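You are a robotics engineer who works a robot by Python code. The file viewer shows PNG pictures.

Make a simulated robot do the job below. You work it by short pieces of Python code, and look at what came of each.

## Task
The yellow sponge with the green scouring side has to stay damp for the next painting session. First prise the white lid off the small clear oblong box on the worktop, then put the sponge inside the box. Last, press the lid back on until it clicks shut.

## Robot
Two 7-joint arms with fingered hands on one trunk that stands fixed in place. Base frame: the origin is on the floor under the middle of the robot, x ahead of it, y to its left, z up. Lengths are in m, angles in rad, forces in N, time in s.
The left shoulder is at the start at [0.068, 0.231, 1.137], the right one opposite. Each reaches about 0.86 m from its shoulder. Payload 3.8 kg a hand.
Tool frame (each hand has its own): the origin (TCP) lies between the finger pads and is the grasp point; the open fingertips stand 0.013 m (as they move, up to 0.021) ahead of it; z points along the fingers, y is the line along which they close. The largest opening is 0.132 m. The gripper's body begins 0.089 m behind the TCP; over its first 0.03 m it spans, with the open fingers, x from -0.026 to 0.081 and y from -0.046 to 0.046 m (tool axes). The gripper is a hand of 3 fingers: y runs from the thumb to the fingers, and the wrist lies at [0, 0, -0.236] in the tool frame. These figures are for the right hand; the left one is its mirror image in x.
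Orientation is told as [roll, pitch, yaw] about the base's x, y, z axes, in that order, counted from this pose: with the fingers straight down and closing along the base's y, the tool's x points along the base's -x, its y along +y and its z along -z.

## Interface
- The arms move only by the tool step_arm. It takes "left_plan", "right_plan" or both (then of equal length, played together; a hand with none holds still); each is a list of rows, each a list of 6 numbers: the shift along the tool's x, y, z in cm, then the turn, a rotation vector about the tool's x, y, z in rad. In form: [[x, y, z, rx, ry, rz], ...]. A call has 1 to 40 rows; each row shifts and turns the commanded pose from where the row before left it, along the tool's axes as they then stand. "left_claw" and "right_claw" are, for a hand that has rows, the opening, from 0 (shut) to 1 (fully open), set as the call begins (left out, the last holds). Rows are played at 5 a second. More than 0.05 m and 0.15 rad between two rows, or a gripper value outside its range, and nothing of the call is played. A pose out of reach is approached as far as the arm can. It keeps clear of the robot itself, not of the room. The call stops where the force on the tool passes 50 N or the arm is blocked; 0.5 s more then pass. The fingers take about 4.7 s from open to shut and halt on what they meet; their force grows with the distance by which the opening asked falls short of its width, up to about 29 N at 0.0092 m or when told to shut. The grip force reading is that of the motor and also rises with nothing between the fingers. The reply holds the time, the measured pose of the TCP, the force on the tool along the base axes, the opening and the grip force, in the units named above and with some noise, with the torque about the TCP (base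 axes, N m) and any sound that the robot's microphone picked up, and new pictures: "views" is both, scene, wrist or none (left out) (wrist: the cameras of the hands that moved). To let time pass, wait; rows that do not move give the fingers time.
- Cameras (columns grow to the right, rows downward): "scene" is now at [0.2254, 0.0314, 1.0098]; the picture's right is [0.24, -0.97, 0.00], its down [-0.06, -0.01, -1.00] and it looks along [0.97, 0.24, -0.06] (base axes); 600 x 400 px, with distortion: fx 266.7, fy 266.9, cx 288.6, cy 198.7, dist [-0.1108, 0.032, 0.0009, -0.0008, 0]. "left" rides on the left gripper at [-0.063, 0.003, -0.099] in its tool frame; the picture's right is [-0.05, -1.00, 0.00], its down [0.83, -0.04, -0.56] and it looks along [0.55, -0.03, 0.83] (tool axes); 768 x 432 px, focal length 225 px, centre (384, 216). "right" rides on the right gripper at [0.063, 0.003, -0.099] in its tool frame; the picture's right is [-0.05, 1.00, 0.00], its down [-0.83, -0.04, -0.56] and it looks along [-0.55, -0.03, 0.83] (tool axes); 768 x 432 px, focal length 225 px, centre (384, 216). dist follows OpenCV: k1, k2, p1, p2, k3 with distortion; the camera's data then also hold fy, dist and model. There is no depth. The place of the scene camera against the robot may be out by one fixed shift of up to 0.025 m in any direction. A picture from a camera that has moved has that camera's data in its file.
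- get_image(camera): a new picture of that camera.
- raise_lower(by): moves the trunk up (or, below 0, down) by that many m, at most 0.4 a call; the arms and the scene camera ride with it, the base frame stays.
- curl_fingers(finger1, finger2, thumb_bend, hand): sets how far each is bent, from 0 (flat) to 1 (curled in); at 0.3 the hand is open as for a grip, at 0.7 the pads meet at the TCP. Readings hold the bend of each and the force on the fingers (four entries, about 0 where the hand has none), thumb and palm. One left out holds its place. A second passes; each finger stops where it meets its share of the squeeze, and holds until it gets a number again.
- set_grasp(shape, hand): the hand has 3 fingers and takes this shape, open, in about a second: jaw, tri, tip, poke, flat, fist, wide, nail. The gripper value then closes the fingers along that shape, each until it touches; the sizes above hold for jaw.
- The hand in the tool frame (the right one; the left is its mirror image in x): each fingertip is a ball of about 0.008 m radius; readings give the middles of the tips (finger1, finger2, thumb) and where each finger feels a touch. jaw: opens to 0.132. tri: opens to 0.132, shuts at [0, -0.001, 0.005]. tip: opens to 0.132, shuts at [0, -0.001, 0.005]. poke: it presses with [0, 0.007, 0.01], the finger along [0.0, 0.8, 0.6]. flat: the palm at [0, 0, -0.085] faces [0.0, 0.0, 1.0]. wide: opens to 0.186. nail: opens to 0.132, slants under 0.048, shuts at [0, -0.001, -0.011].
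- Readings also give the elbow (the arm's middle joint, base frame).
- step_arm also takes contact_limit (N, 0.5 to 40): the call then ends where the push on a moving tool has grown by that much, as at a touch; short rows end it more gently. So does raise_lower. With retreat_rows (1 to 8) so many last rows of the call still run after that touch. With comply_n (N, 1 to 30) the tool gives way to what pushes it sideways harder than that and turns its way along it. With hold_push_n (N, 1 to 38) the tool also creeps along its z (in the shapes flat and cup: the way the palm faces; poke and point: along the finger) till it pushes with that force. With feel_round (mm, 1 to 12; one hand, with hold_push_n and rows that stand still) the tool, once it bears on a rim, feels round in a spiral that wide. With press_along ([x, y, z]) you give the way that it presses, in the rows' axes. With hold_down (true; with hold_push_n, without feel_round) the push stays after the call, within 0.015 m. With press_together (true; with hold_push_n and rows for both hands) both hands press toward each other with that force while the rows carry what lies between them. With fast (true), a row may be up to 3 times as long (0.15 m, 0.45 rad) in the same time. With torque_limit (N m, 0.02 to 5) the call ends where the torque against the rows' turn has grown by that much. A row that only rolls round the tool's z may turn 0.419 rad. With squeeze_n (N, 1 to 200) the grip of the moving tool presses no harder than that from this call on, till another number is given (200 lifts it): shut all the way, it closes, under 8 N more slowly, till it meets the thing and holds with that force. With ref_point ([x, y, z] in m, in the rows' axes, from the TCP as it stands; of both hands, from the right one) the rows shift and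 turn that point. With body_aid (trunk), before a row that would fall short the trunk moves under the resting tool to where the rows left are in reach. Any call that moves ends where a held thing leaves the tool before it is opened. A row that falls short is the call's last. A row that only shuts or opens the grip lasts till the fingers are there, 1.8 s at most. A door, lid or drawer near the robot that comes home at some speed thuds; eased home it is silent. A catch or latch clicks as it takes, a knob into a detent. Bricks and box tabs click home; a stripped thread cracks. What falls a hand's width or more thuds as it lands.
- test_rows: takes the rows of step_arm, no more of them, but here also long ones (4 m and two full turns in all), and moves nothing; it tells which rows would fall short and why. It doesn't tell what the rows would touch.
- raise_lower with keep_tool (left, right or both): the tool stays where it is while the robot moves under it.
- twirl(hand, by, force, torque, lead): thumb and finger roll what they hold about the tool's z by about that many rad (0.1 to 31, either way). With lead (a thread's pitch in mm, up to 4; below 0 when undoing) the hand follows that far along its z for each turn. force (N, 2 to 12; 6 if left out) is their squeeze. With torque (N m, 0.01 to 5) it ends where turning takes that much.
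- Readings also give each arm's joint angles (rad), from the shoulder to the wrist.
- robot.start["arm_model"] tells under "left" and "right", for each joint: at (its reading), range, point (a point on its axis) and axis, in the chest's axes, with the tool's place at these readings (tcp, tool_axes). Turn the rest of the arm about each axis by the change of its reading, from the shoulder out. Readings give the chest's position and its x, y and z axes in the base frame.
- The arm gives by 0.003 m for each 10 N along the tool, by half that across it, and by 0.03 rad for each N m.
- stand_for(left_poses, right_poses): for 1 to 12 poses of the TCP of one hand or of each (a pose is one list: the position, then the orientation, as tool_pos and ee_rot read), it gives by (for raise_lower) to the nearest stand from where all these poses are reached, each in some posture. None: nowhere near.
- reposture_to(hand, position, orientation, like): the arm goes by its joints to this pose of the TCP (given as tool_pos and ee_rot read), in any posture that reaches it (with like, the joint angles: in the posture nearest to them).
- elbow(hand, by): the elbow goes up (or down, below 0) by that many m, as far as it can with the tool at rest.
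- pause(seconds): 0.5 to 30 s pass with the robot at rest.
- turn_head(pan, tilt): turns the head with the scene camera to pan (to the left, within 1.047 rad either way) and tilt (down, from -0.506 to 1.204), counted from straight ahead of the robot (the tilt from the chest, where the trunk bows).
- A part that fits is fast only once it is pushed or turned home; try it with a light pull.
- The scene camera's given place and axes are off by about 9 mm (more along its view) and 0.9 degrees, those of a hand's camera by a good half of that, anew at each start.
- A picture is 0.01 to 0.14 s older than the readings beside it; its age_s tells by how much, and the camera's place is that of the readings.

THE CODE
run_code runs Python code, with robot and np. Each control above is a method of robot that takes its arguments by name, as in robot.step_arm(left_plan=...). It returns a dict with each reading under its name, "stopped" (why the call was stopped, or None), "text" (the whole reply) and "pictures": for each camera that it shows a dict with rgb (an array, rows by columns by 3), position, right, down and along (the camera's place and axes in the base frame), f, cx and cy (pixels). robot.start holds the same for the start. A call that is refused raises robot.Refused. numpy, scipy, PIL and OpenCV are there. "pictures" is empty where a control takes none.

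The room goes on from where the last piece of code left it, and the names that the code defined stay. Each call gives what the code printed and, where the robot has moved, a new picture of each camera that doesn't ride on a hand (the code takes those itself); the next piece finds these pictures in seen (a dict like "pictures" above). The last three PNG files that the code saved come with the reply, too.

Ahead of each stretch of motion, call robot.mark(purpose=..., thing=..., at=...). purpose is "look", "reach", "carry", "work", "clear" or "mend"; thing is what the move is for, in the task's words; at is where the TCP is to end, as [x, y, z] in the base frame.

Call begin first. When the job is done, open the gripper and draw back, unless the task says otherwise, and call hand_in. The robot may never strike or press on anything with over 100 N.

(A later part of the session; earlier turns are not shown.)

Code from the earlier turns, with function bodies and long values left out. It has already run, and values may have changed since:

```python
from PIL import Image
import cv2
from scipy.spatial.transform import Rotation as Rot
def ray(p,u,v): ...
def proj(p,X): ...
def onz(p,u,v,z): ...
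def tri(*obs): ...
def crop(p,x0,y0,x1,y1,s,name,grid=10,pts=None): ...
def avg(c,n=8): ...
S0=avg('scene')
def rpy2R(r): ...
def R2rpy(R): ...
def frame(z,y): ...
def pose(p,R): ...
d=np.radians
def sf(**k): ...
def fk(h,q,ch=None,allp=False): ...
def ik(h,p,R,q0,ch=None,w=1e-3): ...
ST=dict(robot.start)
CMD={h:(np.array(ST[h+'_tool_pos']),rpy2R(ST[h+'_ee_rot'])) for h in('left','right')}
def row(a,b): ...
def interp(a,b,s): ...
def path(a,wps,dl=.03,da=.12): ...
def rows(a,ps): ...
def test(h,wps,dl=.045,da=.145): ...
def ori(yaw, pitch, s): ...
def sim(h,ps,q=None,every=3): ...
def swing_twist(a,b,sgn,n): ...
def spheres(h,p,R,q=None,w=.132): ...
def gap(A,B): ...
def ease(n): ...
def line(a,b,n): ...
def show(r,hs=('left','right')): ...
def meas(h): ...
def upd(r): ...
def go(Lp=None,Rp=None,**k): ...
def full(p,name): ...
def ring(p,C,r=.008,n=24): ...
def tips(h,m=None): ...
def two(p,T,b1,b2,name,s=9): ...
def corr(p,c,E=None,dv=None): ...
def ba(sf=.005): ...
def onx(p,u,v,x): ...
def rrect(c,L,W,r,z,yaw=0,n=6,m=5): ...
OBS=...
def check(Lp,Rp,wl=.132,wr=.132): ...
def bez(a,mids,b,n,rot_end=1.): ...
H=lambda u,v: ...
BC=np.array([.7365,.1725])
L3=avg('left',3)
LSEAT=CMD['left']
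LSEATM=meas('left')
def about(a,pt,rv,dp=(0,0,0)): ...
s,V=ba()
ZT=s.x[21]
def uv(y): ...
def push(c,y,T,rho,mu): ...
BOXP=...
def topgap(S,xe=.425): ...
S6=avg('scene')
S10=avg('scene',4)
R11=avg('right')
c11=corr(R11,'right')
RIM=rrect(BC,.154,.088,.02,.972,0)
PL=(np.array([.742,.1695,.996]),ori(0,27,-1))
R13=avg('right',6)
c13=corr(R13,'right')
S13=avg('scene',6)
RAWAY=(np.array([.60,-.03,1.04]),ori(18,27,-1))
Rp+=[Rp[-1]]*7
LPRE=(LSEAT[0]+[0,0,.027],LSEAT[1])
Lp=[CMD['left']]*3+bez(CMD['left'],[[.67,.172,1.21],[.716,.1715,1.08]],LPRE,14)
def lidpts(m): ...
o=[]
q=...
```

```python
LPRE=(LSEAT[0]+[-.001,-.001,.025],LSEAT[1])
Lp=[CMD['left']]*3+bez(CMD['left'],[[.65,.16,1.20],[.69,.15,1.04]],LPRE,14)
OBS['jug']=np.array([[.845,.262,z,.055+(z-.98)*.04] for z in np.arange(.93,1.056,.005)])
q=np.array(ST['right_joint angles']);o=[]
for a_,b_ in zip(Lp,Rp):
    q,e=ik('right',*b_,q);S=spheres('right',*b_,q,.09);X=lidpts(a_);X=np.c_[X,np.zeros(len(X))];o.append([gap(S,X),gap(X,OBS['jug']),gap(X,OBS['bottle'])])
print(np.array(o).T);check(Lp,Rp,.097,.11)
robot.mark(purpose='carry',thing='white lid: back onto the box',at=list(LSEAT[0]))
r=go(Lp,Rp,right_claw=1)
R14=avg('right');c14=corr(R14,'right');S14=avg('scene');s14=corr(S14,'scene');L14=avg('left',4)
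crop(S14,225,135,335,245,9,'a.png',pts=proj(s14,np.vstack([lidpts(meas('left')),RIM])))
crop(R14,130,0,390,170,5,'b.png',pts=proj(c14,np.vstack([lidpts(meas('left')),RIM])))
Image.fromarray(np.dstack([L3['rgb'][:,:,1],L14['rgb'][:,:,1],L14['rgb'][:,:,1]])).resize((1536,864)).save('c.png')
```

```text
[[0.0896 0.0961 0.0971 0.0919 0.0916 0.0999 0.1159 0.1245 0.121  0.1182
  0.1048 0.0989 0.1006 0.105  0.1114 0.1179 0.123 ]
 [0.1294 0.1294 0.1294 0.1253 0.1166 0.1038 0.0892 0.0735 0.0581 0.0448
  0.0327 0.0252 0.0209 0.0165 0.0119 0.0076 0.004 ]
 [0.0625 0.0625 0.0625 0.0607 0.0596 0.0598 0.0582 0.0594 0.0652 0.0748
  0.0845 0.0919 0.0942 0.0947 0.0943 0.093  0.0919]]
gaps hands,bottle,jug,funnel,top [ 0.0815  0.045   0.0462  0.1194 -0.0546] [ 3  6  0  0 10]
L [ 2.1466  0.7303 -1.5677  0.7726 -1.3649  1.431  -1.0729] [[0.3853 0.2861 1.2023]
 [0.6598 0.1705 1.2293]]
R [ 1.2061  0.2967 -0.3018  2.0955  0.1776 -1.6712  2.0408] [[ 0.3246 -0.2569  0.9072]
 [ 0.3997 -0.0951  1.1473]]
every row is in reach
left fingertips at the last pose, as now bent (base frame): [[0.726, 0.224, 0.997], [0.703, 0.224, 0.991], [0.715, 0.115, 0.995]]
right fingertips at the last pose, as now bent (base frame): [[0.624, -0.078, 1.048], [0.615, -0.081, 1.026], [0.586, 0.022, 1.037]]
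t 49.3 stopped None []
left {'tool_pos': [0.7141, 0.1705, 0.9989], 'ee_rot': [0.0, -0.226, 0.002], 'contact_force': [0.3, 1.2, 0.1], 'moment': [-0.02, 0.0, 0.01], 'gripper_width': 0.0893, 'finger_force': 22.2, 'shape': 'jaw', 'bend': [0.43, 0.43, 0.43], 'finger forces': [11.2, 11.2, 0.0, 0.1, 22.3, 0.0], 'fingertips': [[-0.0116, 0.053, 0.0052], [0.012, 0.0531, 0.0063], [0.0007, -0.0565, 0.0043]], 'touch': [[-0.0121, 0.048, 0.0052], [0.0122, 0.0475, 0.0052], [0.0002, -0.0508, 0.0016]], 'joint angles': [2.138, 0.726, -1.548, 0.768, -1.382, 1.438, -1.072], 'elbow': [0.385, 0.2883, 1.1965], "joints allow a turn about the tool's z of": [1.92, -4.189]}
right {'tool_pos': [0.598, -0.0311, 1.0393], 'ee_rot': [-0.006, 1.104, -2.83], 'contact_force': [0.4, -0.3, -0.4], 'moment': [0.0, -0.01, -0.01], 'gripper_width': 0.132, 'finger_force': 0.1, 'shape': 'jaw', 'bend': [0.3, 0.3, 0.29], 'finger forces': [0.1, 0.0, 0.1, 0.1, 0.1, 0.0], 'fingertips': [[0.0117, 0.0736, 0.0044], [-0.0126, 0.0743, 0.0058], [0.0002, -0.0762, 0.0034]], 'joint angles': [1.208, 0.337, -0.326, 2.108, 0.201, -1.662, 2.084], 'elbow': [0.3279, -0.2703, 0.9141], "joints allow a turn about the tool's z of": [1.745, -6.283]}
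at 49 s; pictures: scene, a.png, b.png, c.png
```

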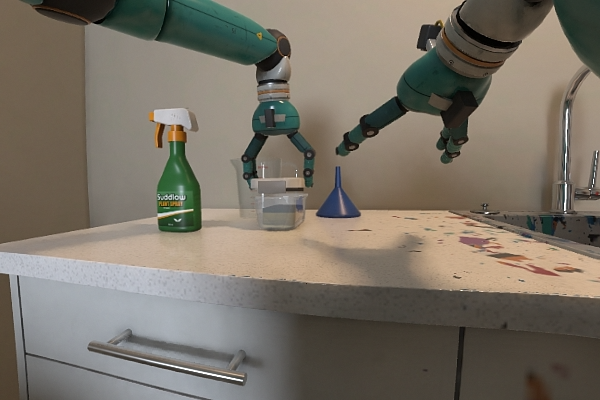

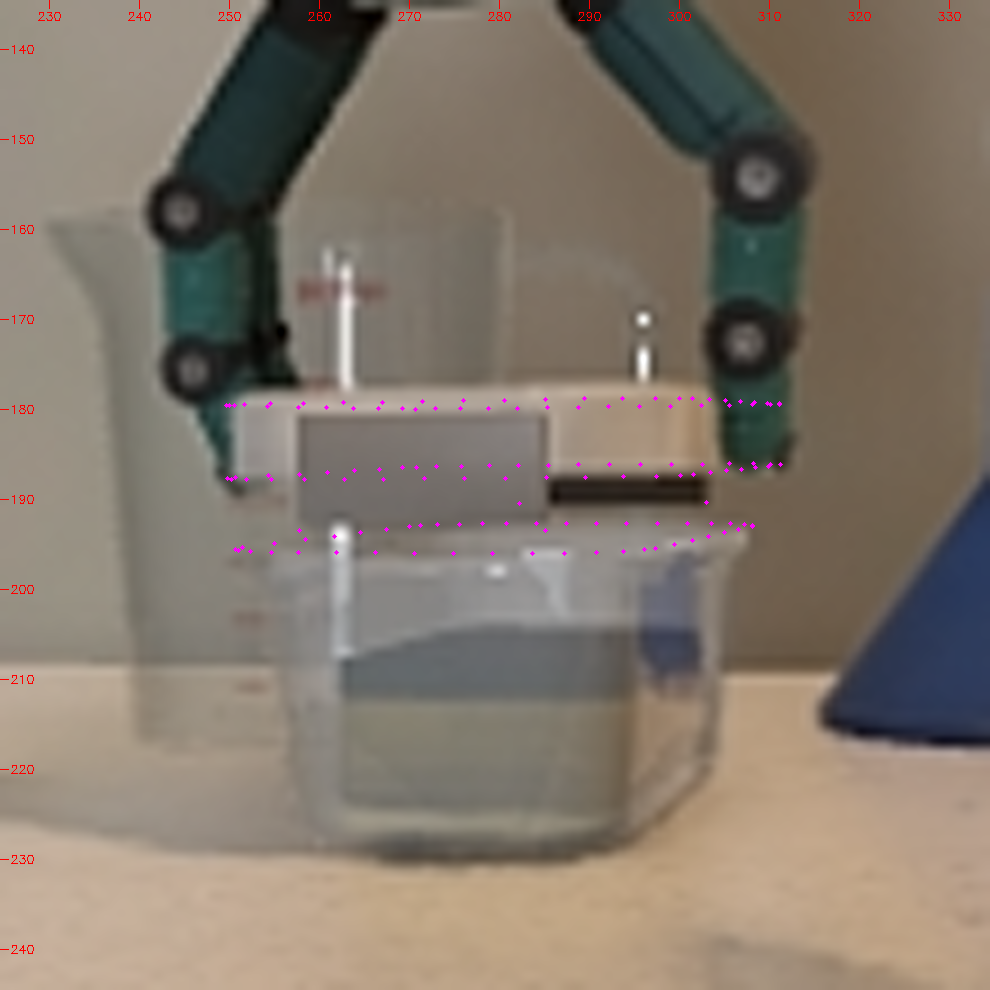

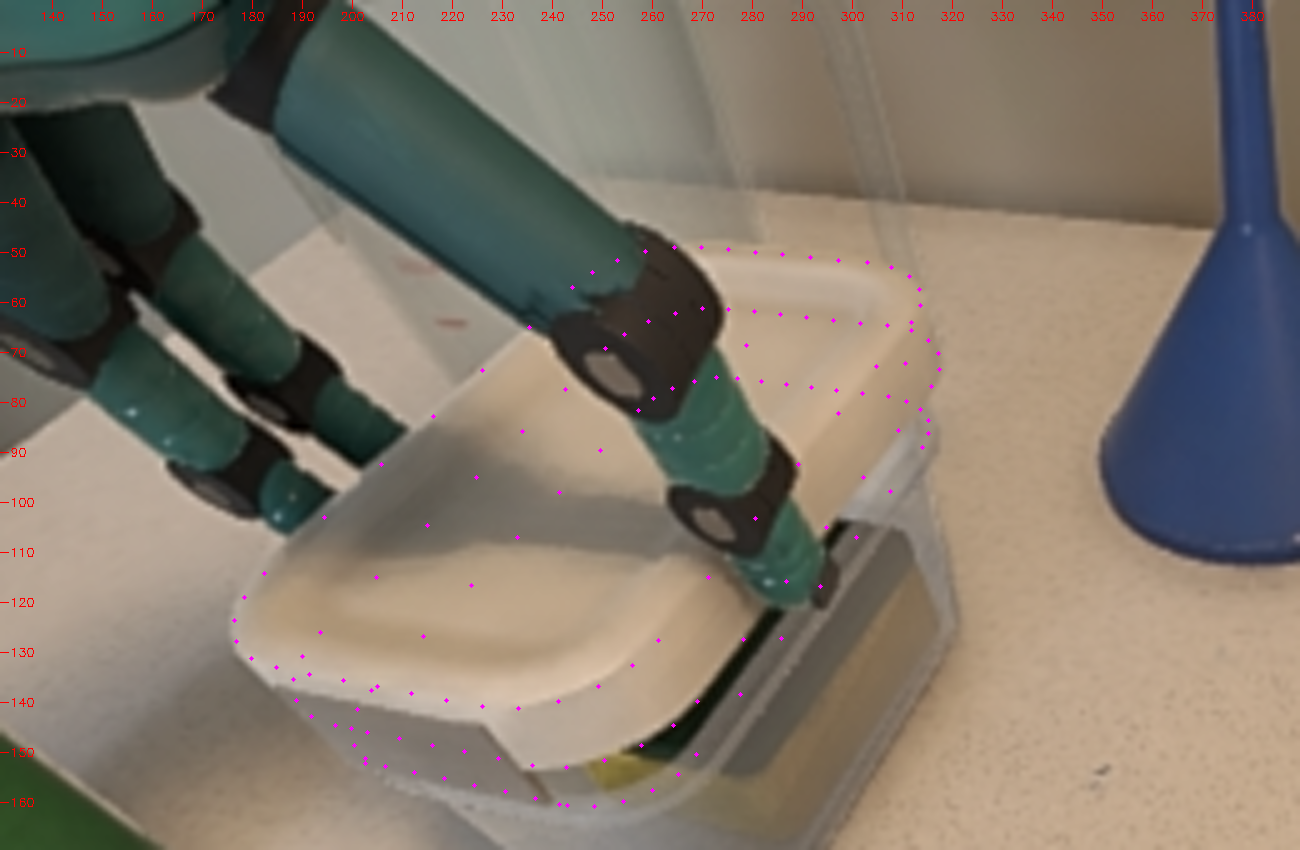

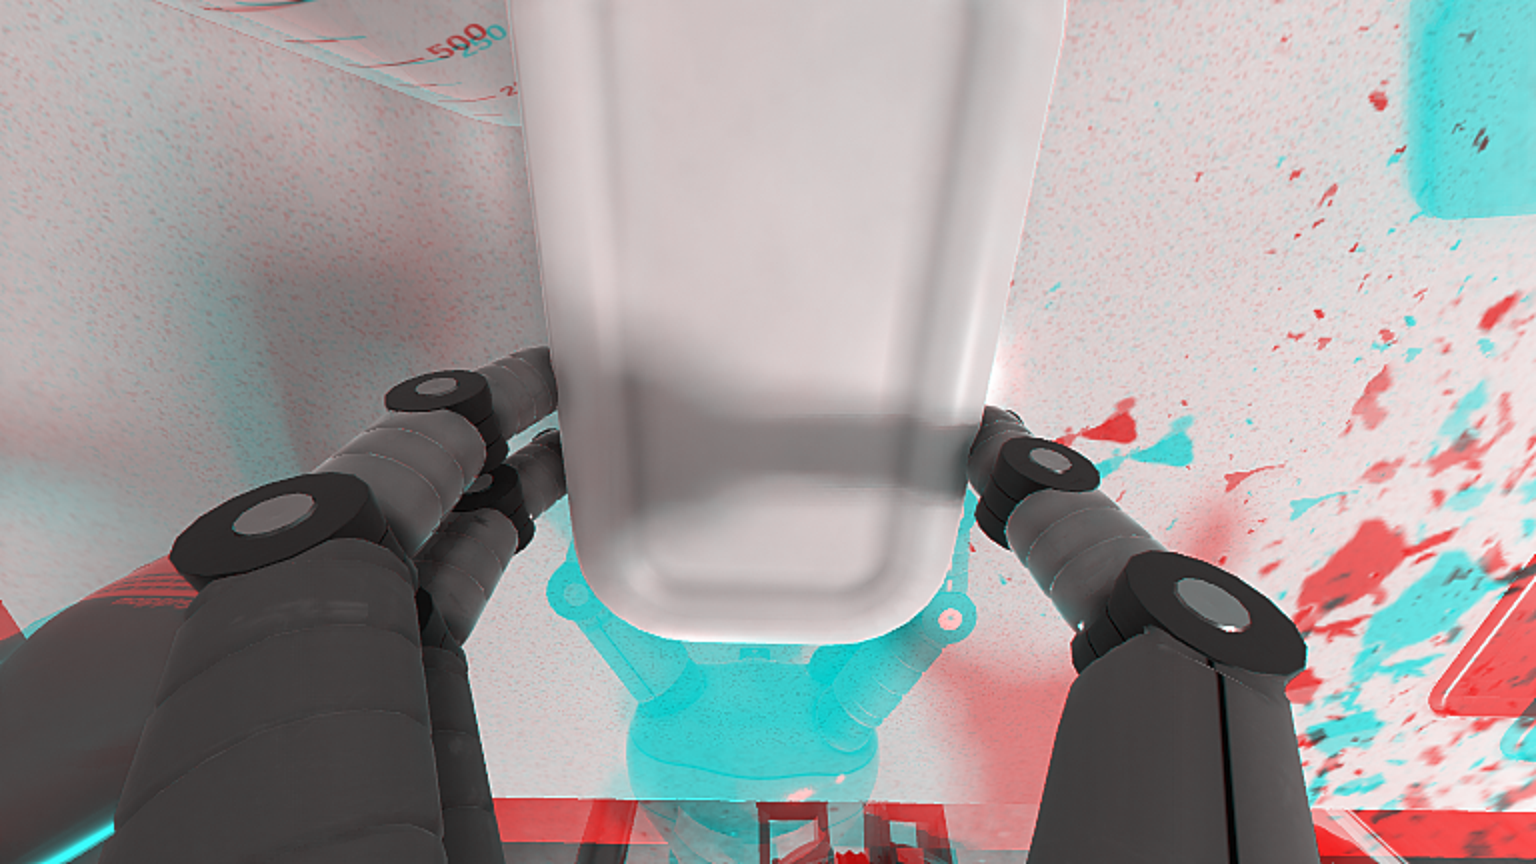

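```python
RL=ori(0,76.6,1)
r=go(bez(CMD['left'],[[.7115,.1725,.994]],(np.array([.7115,.1725,.986]),RL),3),None,contact_limit=5)
if not r['stopped']:
    e=np.clip((LSEATM[0]-meas('left')[0])[:2],-.002,.002)*.7;print('corr',e)
    xy=CMD['left'][0][:2]+e
    robot.mark(purpose='work',thing='white lid: press it home',at=[float(xy[0]),float(xy[1]),.974])
    r=go([(np.r_[xy,z],RL) for z in(.984,.981,.978,.976,.974,.972,.970,.968,.966)],None,contact_limit=22)
R15=avg('right',4);c15=corr(R15,'right');S15=avg('scene');s15=corr(S15,'scene')
crop(S15,225,135,335,245,9,'a.png',pts=proj(s15,lidpts(LSEATM)))
crop(R15,130,30,390,220,5,'b.png',pts=proj(c15,lidpts(LSEATM)))
```

```text
t 50.2 stopped None []
left {'tool_pos': [0.7114, 0.1739, 0.9854], 'ee_rot': [0.0, -0.228, 0.002], 'contact_force': [-0.6, 0.0, 0.6], 'moment': [0.02, 0.0, 0.0], 'gripper_width': 0.0893, 'finger_force': 21.9, 'shape': 'jaw', 'bend': [0.43, 0.43, 0.43], 'finger forces': [11.2, 11.2, 0.0, 0.0, 22.2, 0.0], 'fingertips': [[-0.0116, 0.053, 0.0052], [0.012, 0.0531, 0.0063], [0.0007, -0.0565, 0.0043]], 'touch': [[-0.0119, 0.0482, 0.0053], [0.0097, 0.0481, 0.0051], [0.0002, -0.0502, 0.002]], 'joint angles': [2.119, 0.747, -1.552, 0.819, -1.391, 1.412, -1.047], 'elbow': [0.3858, 0.2933, 1.1941], "joints allow a turn about the tool's z of": [1.92, -4.014]}
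right {'tool_pos': [0.5979, -0.031, 1.0392], 'ee_rot': [-0.006, 1.104, -2.83], 'contact_force': [-0.7, 0.2, 0.7], 'moment': [0.0, -0.01, -0.01], 'gripper_width': 0.132, 'finger_force': 0.1, 'shape': 'jaw', 'bend': [0.3, 0.3, 0.29], 'finger forces': [0.0, 0.0, 0.0, 0.0, 0.1, 0.1], 'fingertips': [[0.0117, 0.0736, 0.0044], [-0.0126, 0.0743, 0.0058], [0.0002, -0.0762, 0.0034]], 'joint angles': [1.208, 0.337, -0.326, 2.108, 0.201, -1.662, 2.084], 'elbow': [0.3279, -0.2703, 0.9141]}
corr [ 0.0004 -0.0006]
t 52.3 stopped None []
left {'tool_pos': [0.7119, 0.172, 0.9785], 'ee_rot': [0.017, -0.251, -0.004], 'contact_force': [1.2, -0.3, 20.3], 'moment': [0.62, -0.03, -0.07], 'gripper_width': 0.0872, 'finger_force': 22.6, 'shape': 'jaw', 'bend': [0.43, 0.43, 0.43], 'finger forces': [11.2, 11.3, 0.1, 0.1, 23.0, 0.0], 'fingertips': [[-0.0115, 0.0529, 0.0047], [0.0119, 0.0523, 0.004], [0.0007, -0.0565, 0.0043]], 'touch': [[-0.0118, 0.0478, 0.005], [0.0118, 0.0472, 0.0048], [0.0002, -0.0505, 0.0009]], 'joint angles': [2.11, 0.754, -1.56, 0.855, -1.417, 1.382, -1.019], 'elbow': [0.3867, 0.3002, 1.1937], "joints allow a turn about the tool's z of": [1.92, -4.014]}
right {'tool_pos': [0.5952, -0.0305, 1.0396], 'ee_rot': [-0.005, 1.104, -2.833], 'contact_force': [-0.3, -0.1, 0.2], 'moment': [-0.01, 0.0, 0.01], 'gripper_width': 0.132, 'finger_force': 0.0, 'shape': 'jaw', 'bend': [0.3, 0.3, 0.29], 'finger forces': [0.0, 0.0, 0.1, 0.1, 0.0, 0.1], 'fingertips': [[0.0117, 0.0736, 0.0044], [-0.0126, 0.0743, 0.0058], [0.0002, -0.0762, 0.0034]], 'joint angles': [1.206, 0.337, -0.326, 2.108, 0.201, -1.662, 2.084], 'elbow': [0.3243, -0.2664, 0.9119]}
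at 52 s; pictures: scene, a.png, b.png
```

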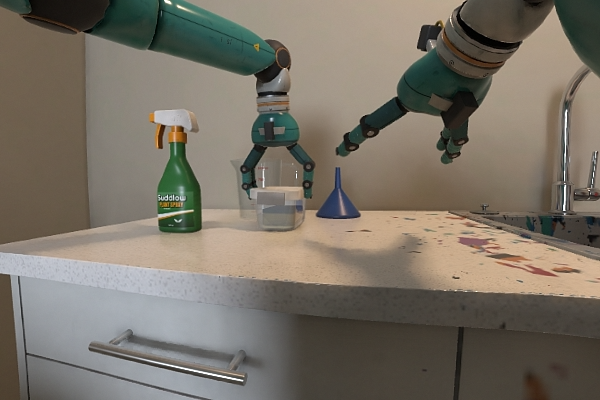

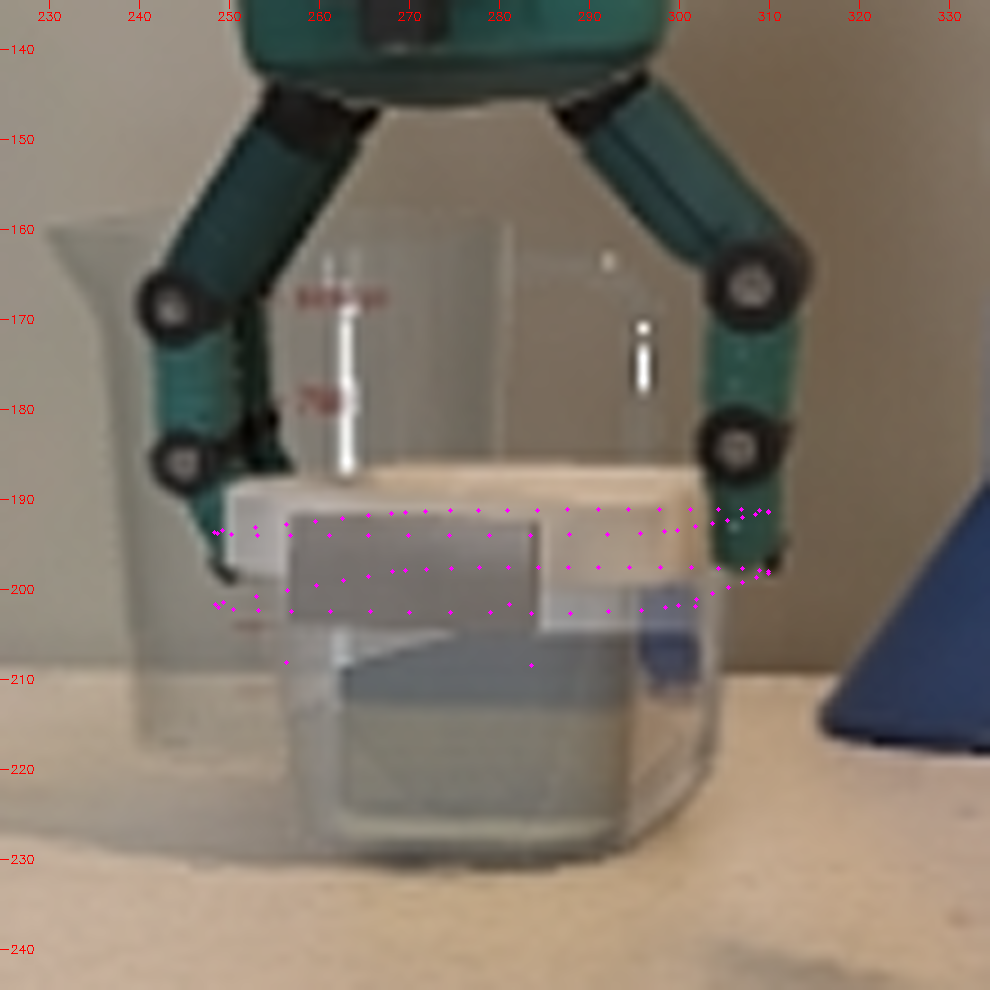

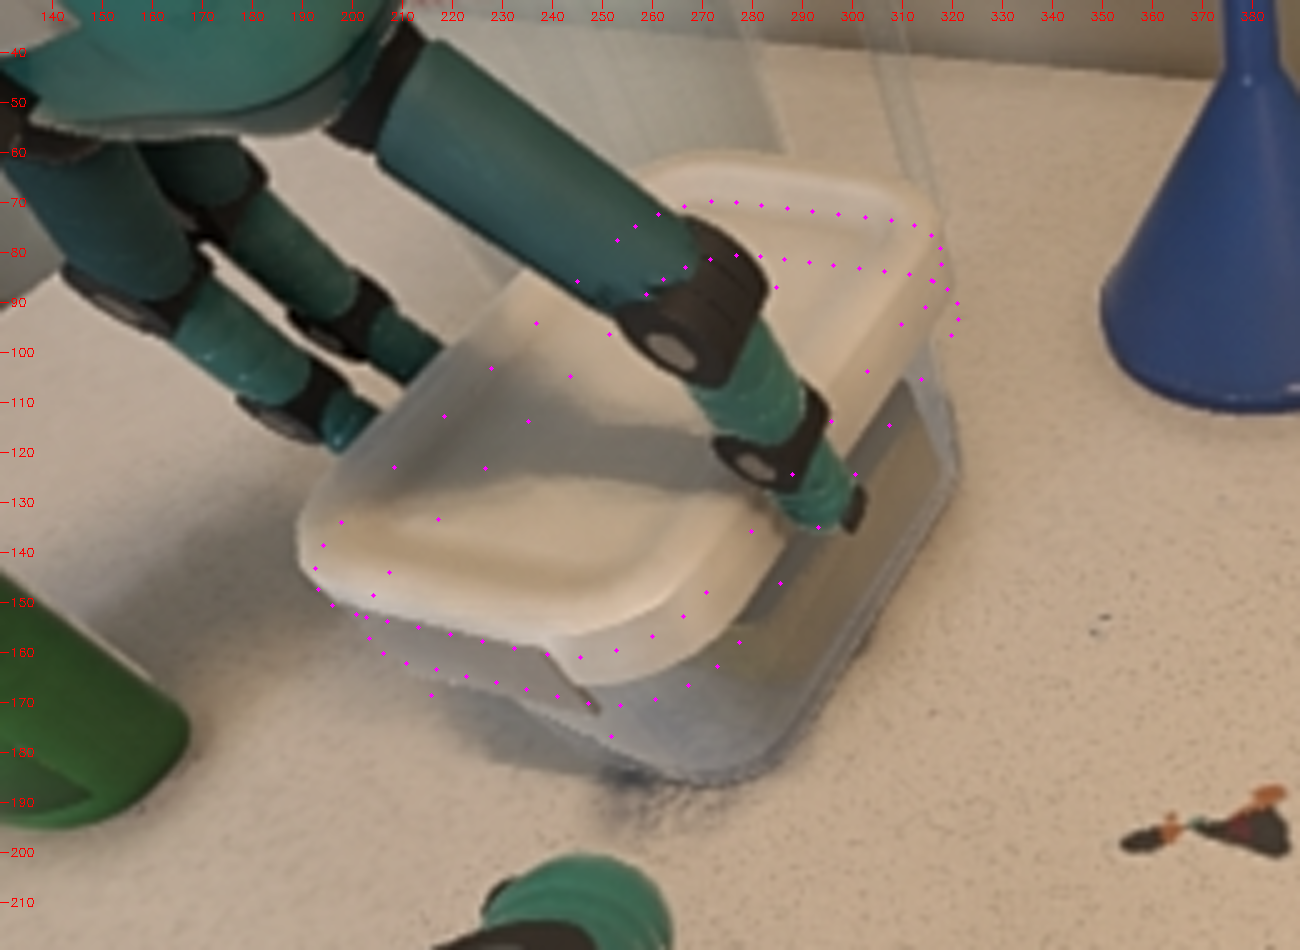

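```python
def prof(p,v0,v1,u0,u1):
    g=p['rgb'][v0:v1,u0:u1].astype(float).mean((0,2));dg=np.abs(np.diff(g));i=dg.argmax();w=dg[max(i-1,0):i+2];return round(u0+.5+(w*np.arange(max(i-1,0),max(i-1,0)+len(w))).sum()/w.sum(),2)
for n,p,vt in(('S0',S0,197),('S14',S14,182),('S15',S15,194)):
    print(n,'tab',prof(p,vt,vt+4,253,261),prof(p,vt,vt+4,280,290),'box',prof(p,218,224,253,261),prof(p,212,218,303,309),'funnel',prof(p,170,184,330,337),'bottle',prof(p,212,220,196,206))
crop(R15,170,40,340,200,7,'a.png',pts=proj(c15,lidpts(LSEATM)+[0,0,.007]))
L15=avg('left',4);Image.fromarray(np.dstack([L3['rgb'][:,:,1],L15['rgb'][:,:,1],L15['rgb'][:,:,1]])).resize((1536,864)).save('c.png')
print(tri((s15,284.3,192.6),(c15,238,159)),tri((s15,256.7,191.6),(c15,198,151.5)),CMD['left'][0])
```

```text
S0 tab 255.58 283.29 box 256.14 304.46 funnel 334.9 bottle 200.98
S14 tab 257.49 285.37 box 256.35 304.6 funnel 334.81 bottle 200.95
S15 tab 256.55 284.32 box 256.41 304.57 funnel 334.67 bottle 201.04
(array([0.6549, 0.1462, 0.9796]), [0.0003, 0.0003]) (array([0.6528, 0.1955, 0.981 ]), [0.0004, 0.0004]) [0.7119 0.1719 0.966 ]
at 52 s; pictures: a.png, c.png
```

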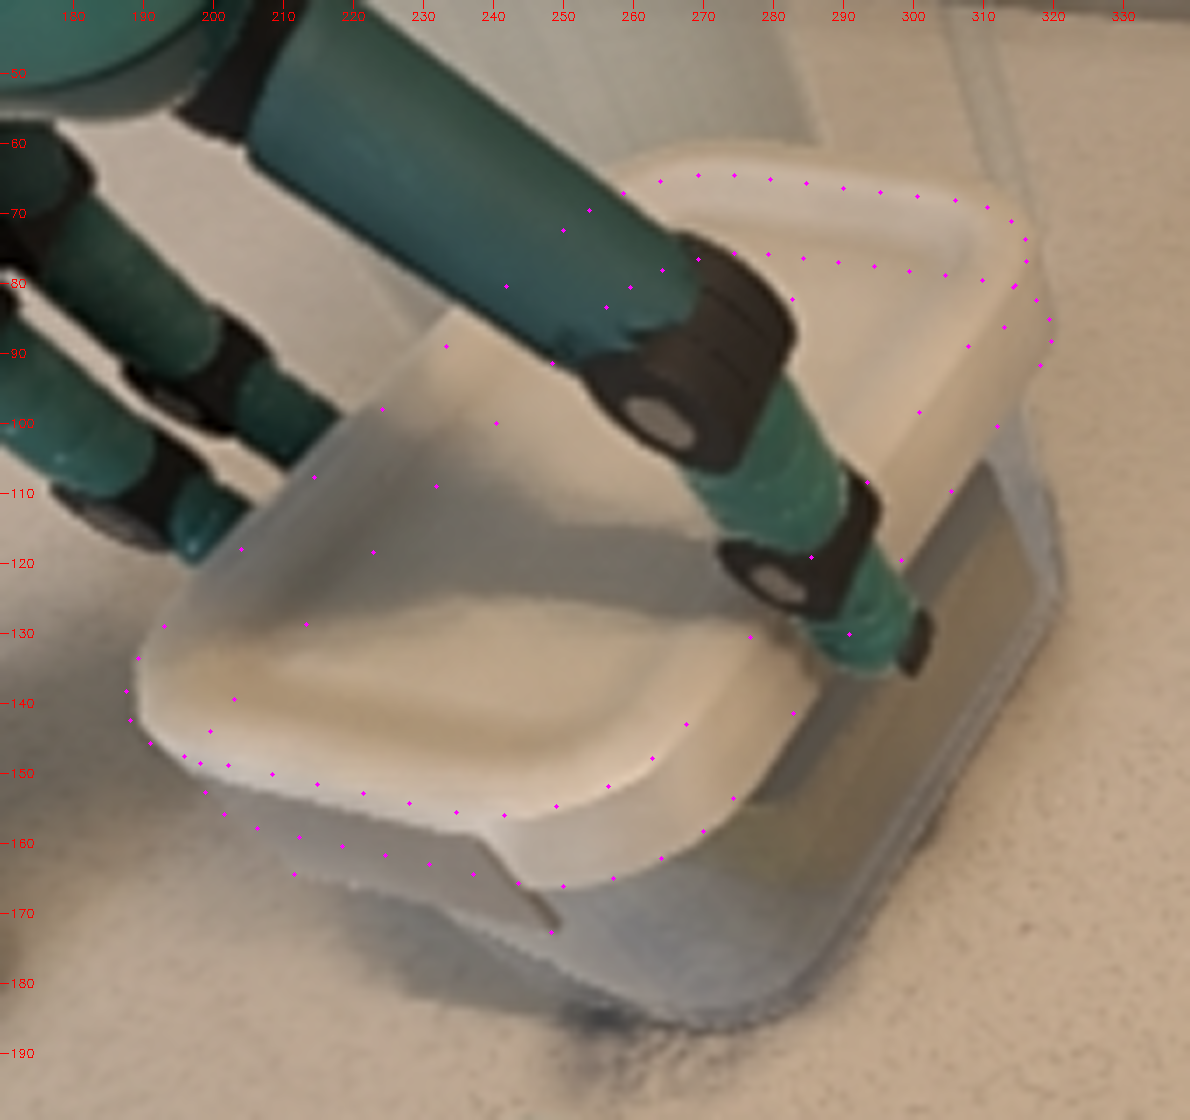

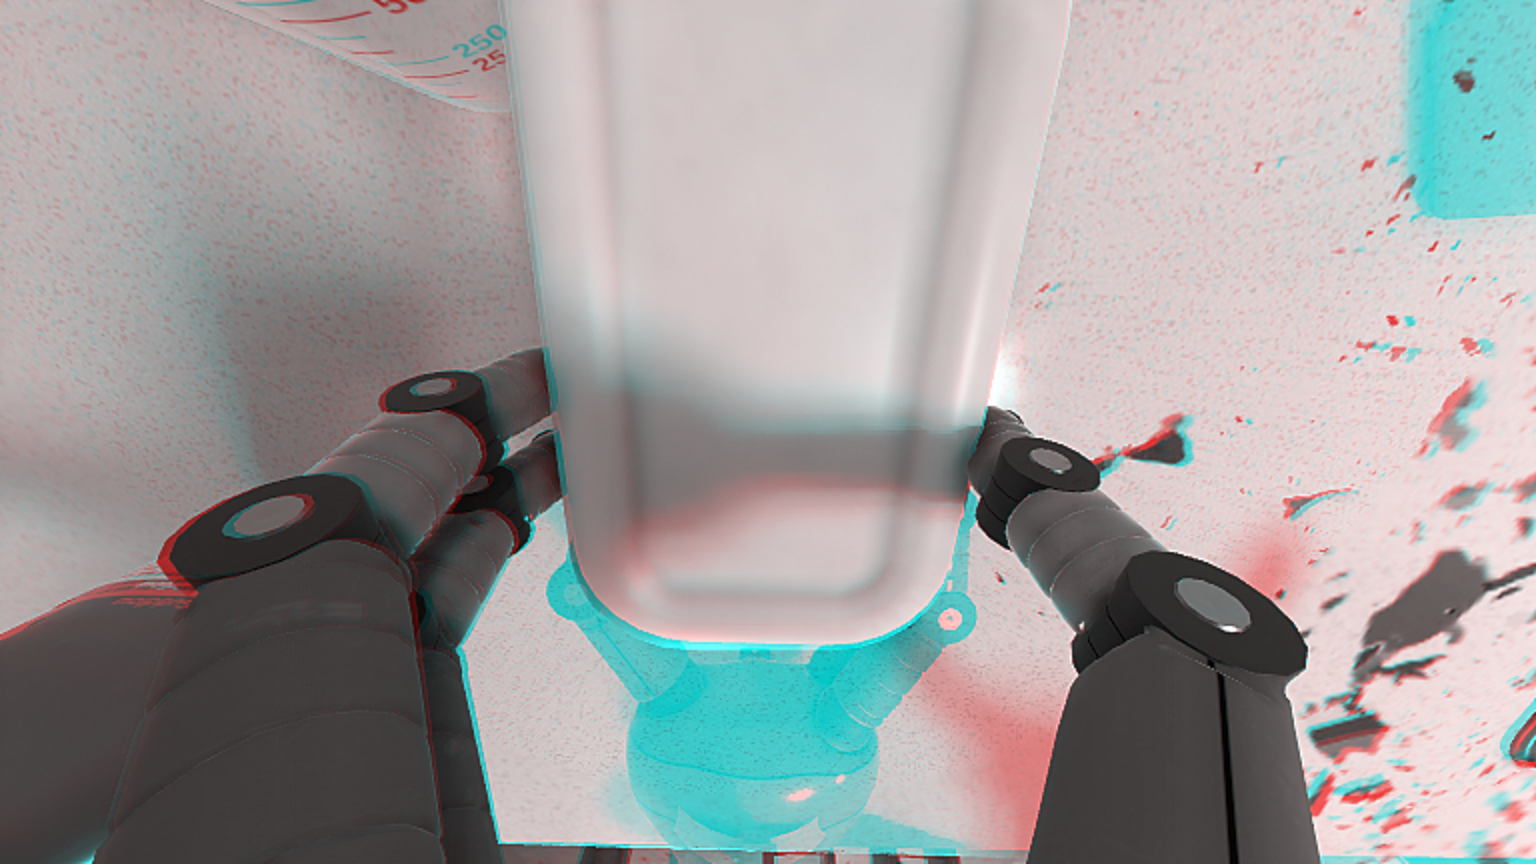

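```python
def rl(deg): return Rot.from_euler('x',d(deg)).as_matrix()@RL
x=.7119
robot.mark(purpose='work',thing='white lid: centre it and press it home',at=[x,.174,.974])
Lp=[(np.array([x,y,z]),rl(k)) for y,z,k in((.1719,.975,1),(.1722,.982,2.5),(.1735,.9825,2.5),(.1742,.9825,2.5),(.1742,.9805,2),(.174,.978,1),(.174,.9755,0))]
r=go(Lp,None)
S16=avg('scene');s16=corr(S16,'scene');crop(S16,225,135,335,245,9,'a.png',pts=proj(s16,lidpts(LSEATM)))
if r['left_contact_force'][2]<6:
    r=go([(np.array([x,.174,z]),RL) for z in(.9735,.9715,.9695,.9675,.9655,.964)],None,contact_limit=24)
    S16=avg('scene');s16=corr(S16,'scene');crop(S16,225,135,335,245,9,'b.png',pts=proj(s16,lidpts(LSEATM)))
R16=avg('right',4);c16=corr(R16,'right');crop(R16,170,40,340,200,7,'c.png',pts=proj(c16,lidpts(LSEATM)))
```

```text
t 54.0 stopped None []
left {'tool_pos': [0.7121, 0.175, 0.9764], 'ee_rot': [0.007, -0.232, -0.002], 'contact_force': [-0.1, -0.1, -1.3], 'moment': [0.0, -0.01, 0.03], 'gripper_width': 0.088, 'finger_force': 22.4, 'shape': 'jaw', 'bend': [0.43, 0.43, 0.43], 'finger forces': [11.1, 11.0, 0.0, 0.0, 21.9, 0.0], 'fingertips': [[-0.0117, 0.0529, 0.0046], [0.0111, 0.0533, 0.0048], [0.0007, -0.0565, 0.0043]], 'touch': [[-0.0116, 0.048, 0.0043], [0.0118, 0.0472, 0.0048], [0.0001, -0.0507, 0.0015]], 'joint angles': [2.105, 0.754, -1.552, 0.838, -1.403, 1.396, -1.037], 'elbow': [0.3863, 0.3, 1.1902], "joints allow a turn about the tool's z of": [1.92, -4.014]}
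right {'tool_pos': [0.5976, -0.0307, 1.0395], 'ee_rot': [-0.006, 1.104, -2.83], 'contact_force': [0.9, 0.3, -0.1], 'moment': [-0.02, 0.03, -0.02], 'gripper_width': 0.132, 'finger_force': 0.1, 'shape': 'jaw', 'bend': [0.3, 0.3, 0.29], 'finger forces': [0.0, 0.1, 0.0, 0.1, 0.0, 0.0], 'fingertips': [[0.0117, 0.0736, 0.0044], [-0.0126, 0.0743, 0.0058], [0.0002, -0.0762, 0.0034]], 'joint angles': [1.21, 0.337, -0.326, 2.11, 0.202, -1.663, 2.084], 'elbow': [0.3281, -0.2682, 0.9091]}
t 55.4 stopped None [('heard', 'snap')]
left {'tool_pos': [0.712, 0.1727, 0.9717], 'ee_rot': [-0.003, -0.243, 0.001], 'contact_force': [0.6, -0.9, 12.3], 'moment': [-0.02, 0.06, -0.03], 'gripper_width': 0.088, 'finger_force': 21.5, 'shape': 'jaw', 'bend': [0.43, 0.43, 0.43], 'finger forces': [11.1, 10.7, 0.0, 0.1, 21.9, 0.1], 'fingertips': [[-0.0117, 0.0529, 0.0046], [0.0111, 0.0533, 0.0048], [0.0007, -0.0565, 0.0043]], 'touch': [[-0.0121, 0.0482, 0.0057], [0.0109, 0.0479, 0.0051], [-0.0003, -0.0499, 0.0017]], 'joint angles': [2.093, 0.766, -1.55, 0.864, -1.41, 1.372, -1.023], 'elbow': [0.3852, 0.2989, 1.189], "joints allow a turn about the tool's z of": [1.92, -4.014]}
right {'tool_pos': [0.597, -0.0296, 1.0391], 'ee_rot': [-0.006, 1.104, -2.83], 'contact_force': [0.9, 0.7, 0.9], 'moment': [-0.02, 0.0, 0.0], 'gripper_width': 0.132, 'finger_force': 0.1, 'shape': 'jaw', 'bend': [0.3, 0.3, 0.29], 'finger forces': [0.1, 0.1, 0.0, 0.0, 0.0, 0.0], 'fingertips': [[0.0117, 0.0736, 0.0044], [-0.0126, 0.0743, 0.0058], [0.0002, -0.0762, 0.0034]], 'joint angles': [1.208, 0.337, -0.326, 2.11, 0.202, -1.662, 2.084], 'elbow': [0.3281, -0.2682, 0.9091]}
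{'heard': 'snap'}
at 55 s; pictures: scene, a.png, b.png, c.png
```

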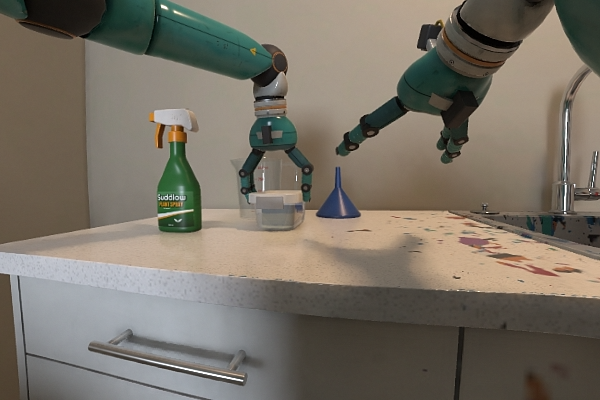

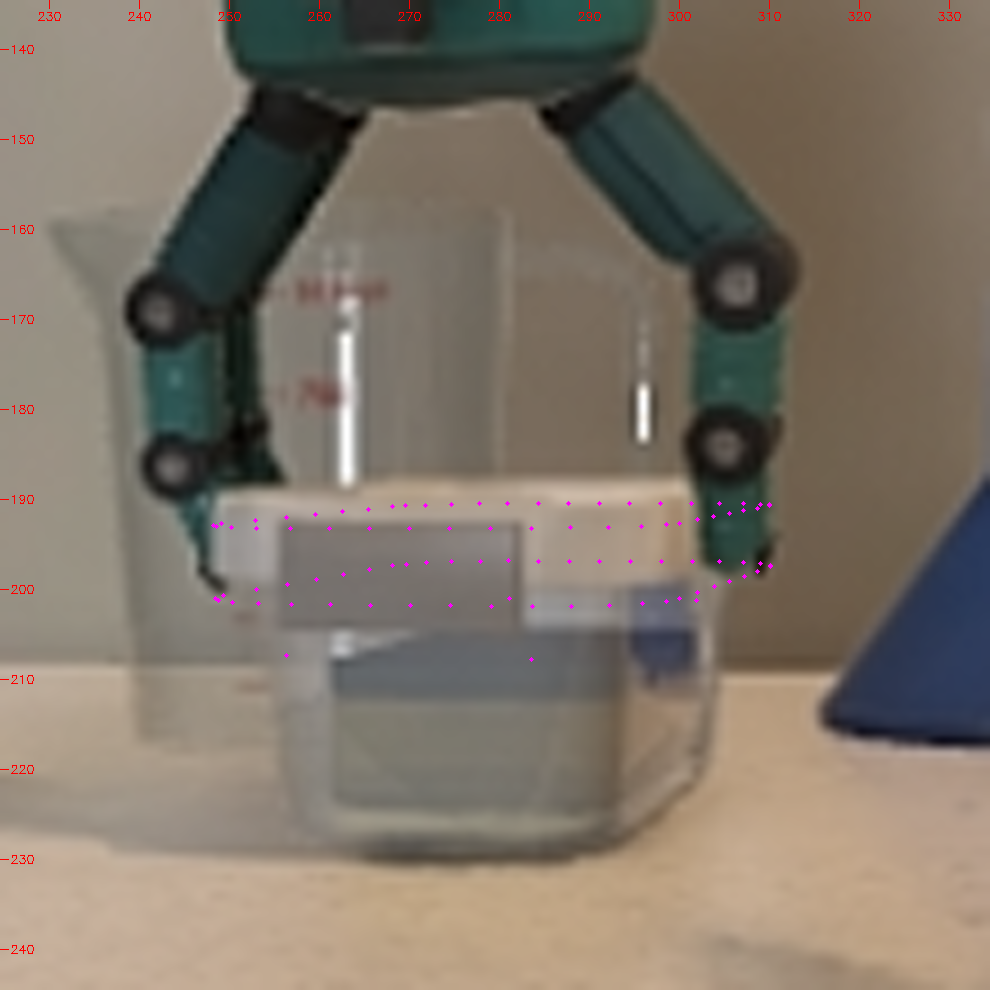

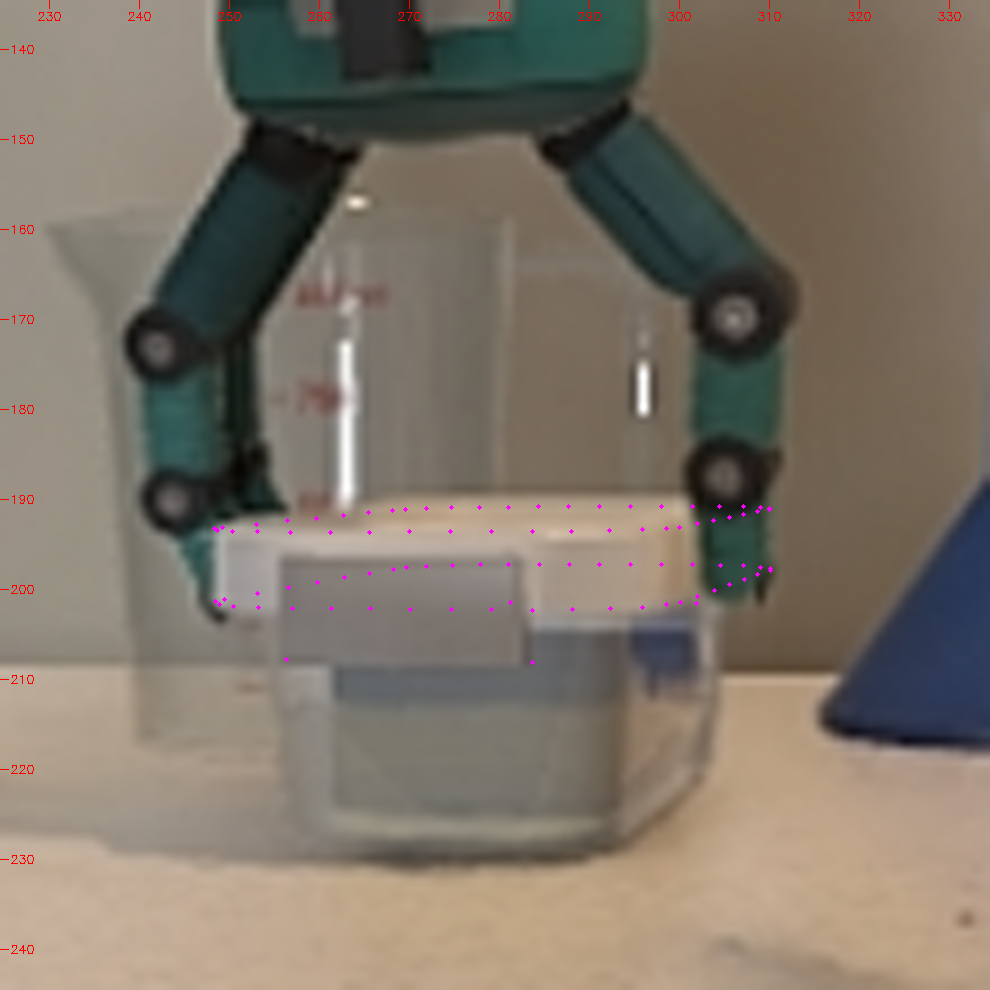

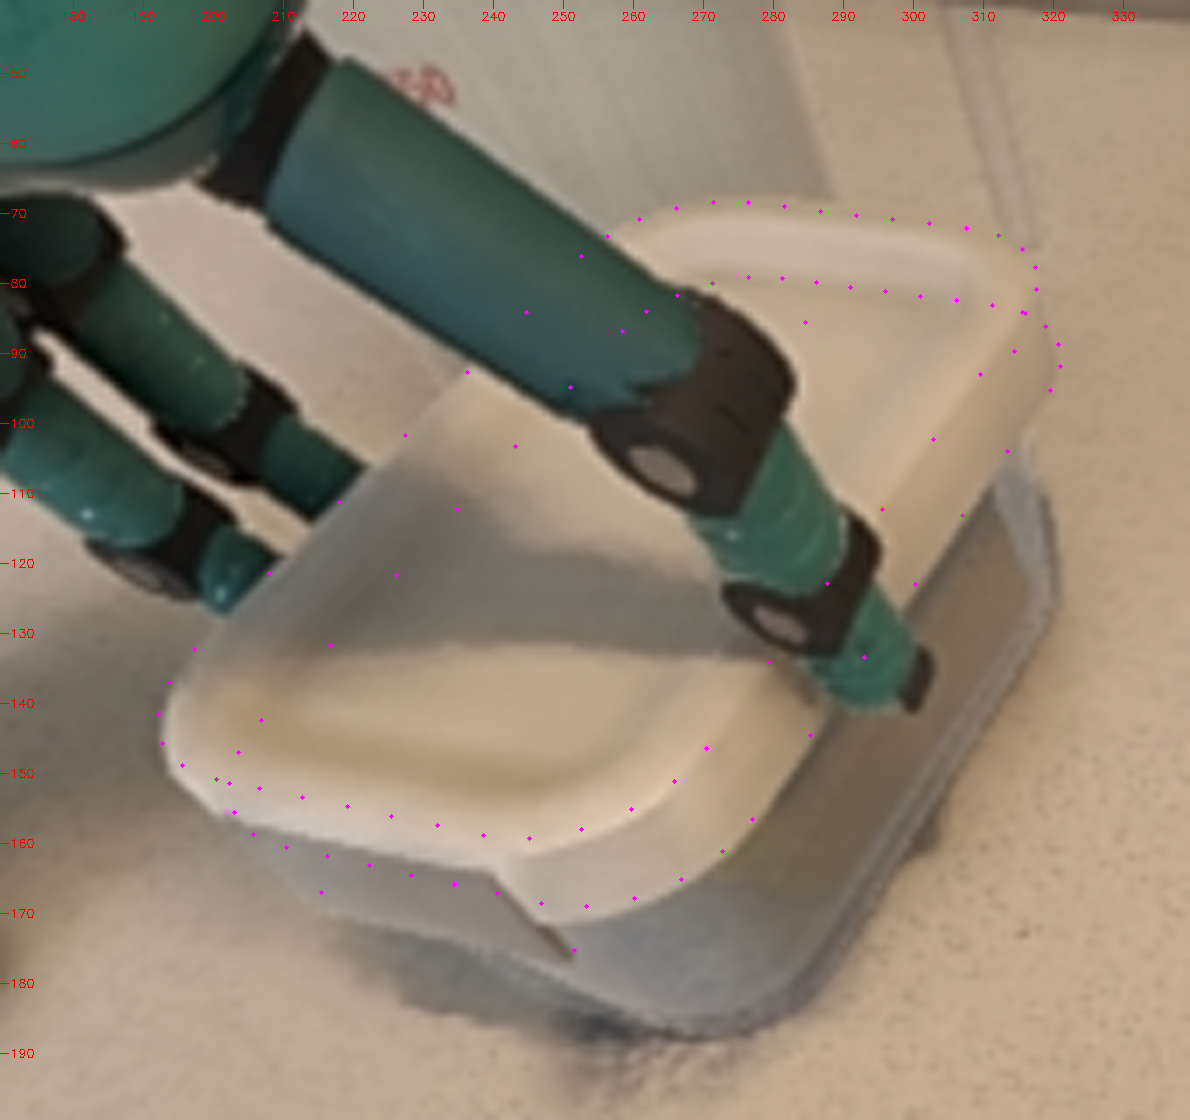

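```python
robot.mark(purpose='work',thing='white lid: check with a light pull',at=[.7115,.1725,.981])
r=go([(np.array([.7115,.1725,z]),RL) for z in(.969,.973,.977,.981)],None)
S17=avg('scene');s17=corr(S17,'scene');crop(S17,225,135,335,245,9,'a.png',pts=proj(s17,np.vstack([lidpts(LSEATM),rrect(BC,.135,.070,.016,ZT,.3)])))
R17=avg('right',4);c17=corr(R17,'right');crop(R17,170,40,340,200,7,'b.png')
```

```text
t 56.5 stopped None []
left {'tool_pos': [0.7114, 0.1716, 0.9809], 'ee_rot': [0.002, -0.232, 0.001], 'contact_force': [0.1, -0.1, -0.4], 'moment': [0.01, 0.06, -0.01], 'gripper_width': 0.0881, 'finger_force': 22.5, 'shape': 'jaw', 'bend': [0.43, 0.43, 0.43], 'finger forces': [11.0, 11.0, 0.0, 0.1, 22.1, 0.0], 'fingertips': [[-0.0117, 0.0529, 0.0046], [0.0111, 0.0533, 0.0048], [0.0007, -0.0565, 0.0043]], 'touch': [[-0.0121, 0.0482, 0.0043], [0.0126, 0.0485, 0.004], [0.0003, -0.0507, 0.0005]], 'joint angles': [2.11, 0.756, -1.546, 0.845, -1.405, 1.4, -1.03], 'elbow': [0.3855, 0.2993, 1.194], "joints allow a turn about the tool's z of": [1.92, -4.014]}
right {'tool_pos': [0.5975, -0.0306, 1.0404], 'ee_rot': [-0.006, 1.104, -2.83], 'contact_force': [0.2, 0.3, 0.4], 'moment': [0.04, 0.0, 0.01], 'gripper_width': 0.132, 'finger_force': 0.1, 'shape': 'jaw', 'bend': [0.3, 0.3, 0.29], 'finger forces': [0.1, 0.0, 0.0, 0.1, 0.0, 0.1], 'fingertips': [[0.0117, 0.0736, 0.0044], [-0.0126, 0.0743, 0.0058], [0.0002, -0.0762, 0.0034]], 'joint angles': [1.21, 0.337, -0.326, 2.11, 0.202, -1.663, 2.084], 'elbow': [0.3281, -0.2682, 0.9091]}
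at 57 s; pictures: scene, a.png, b.png
```

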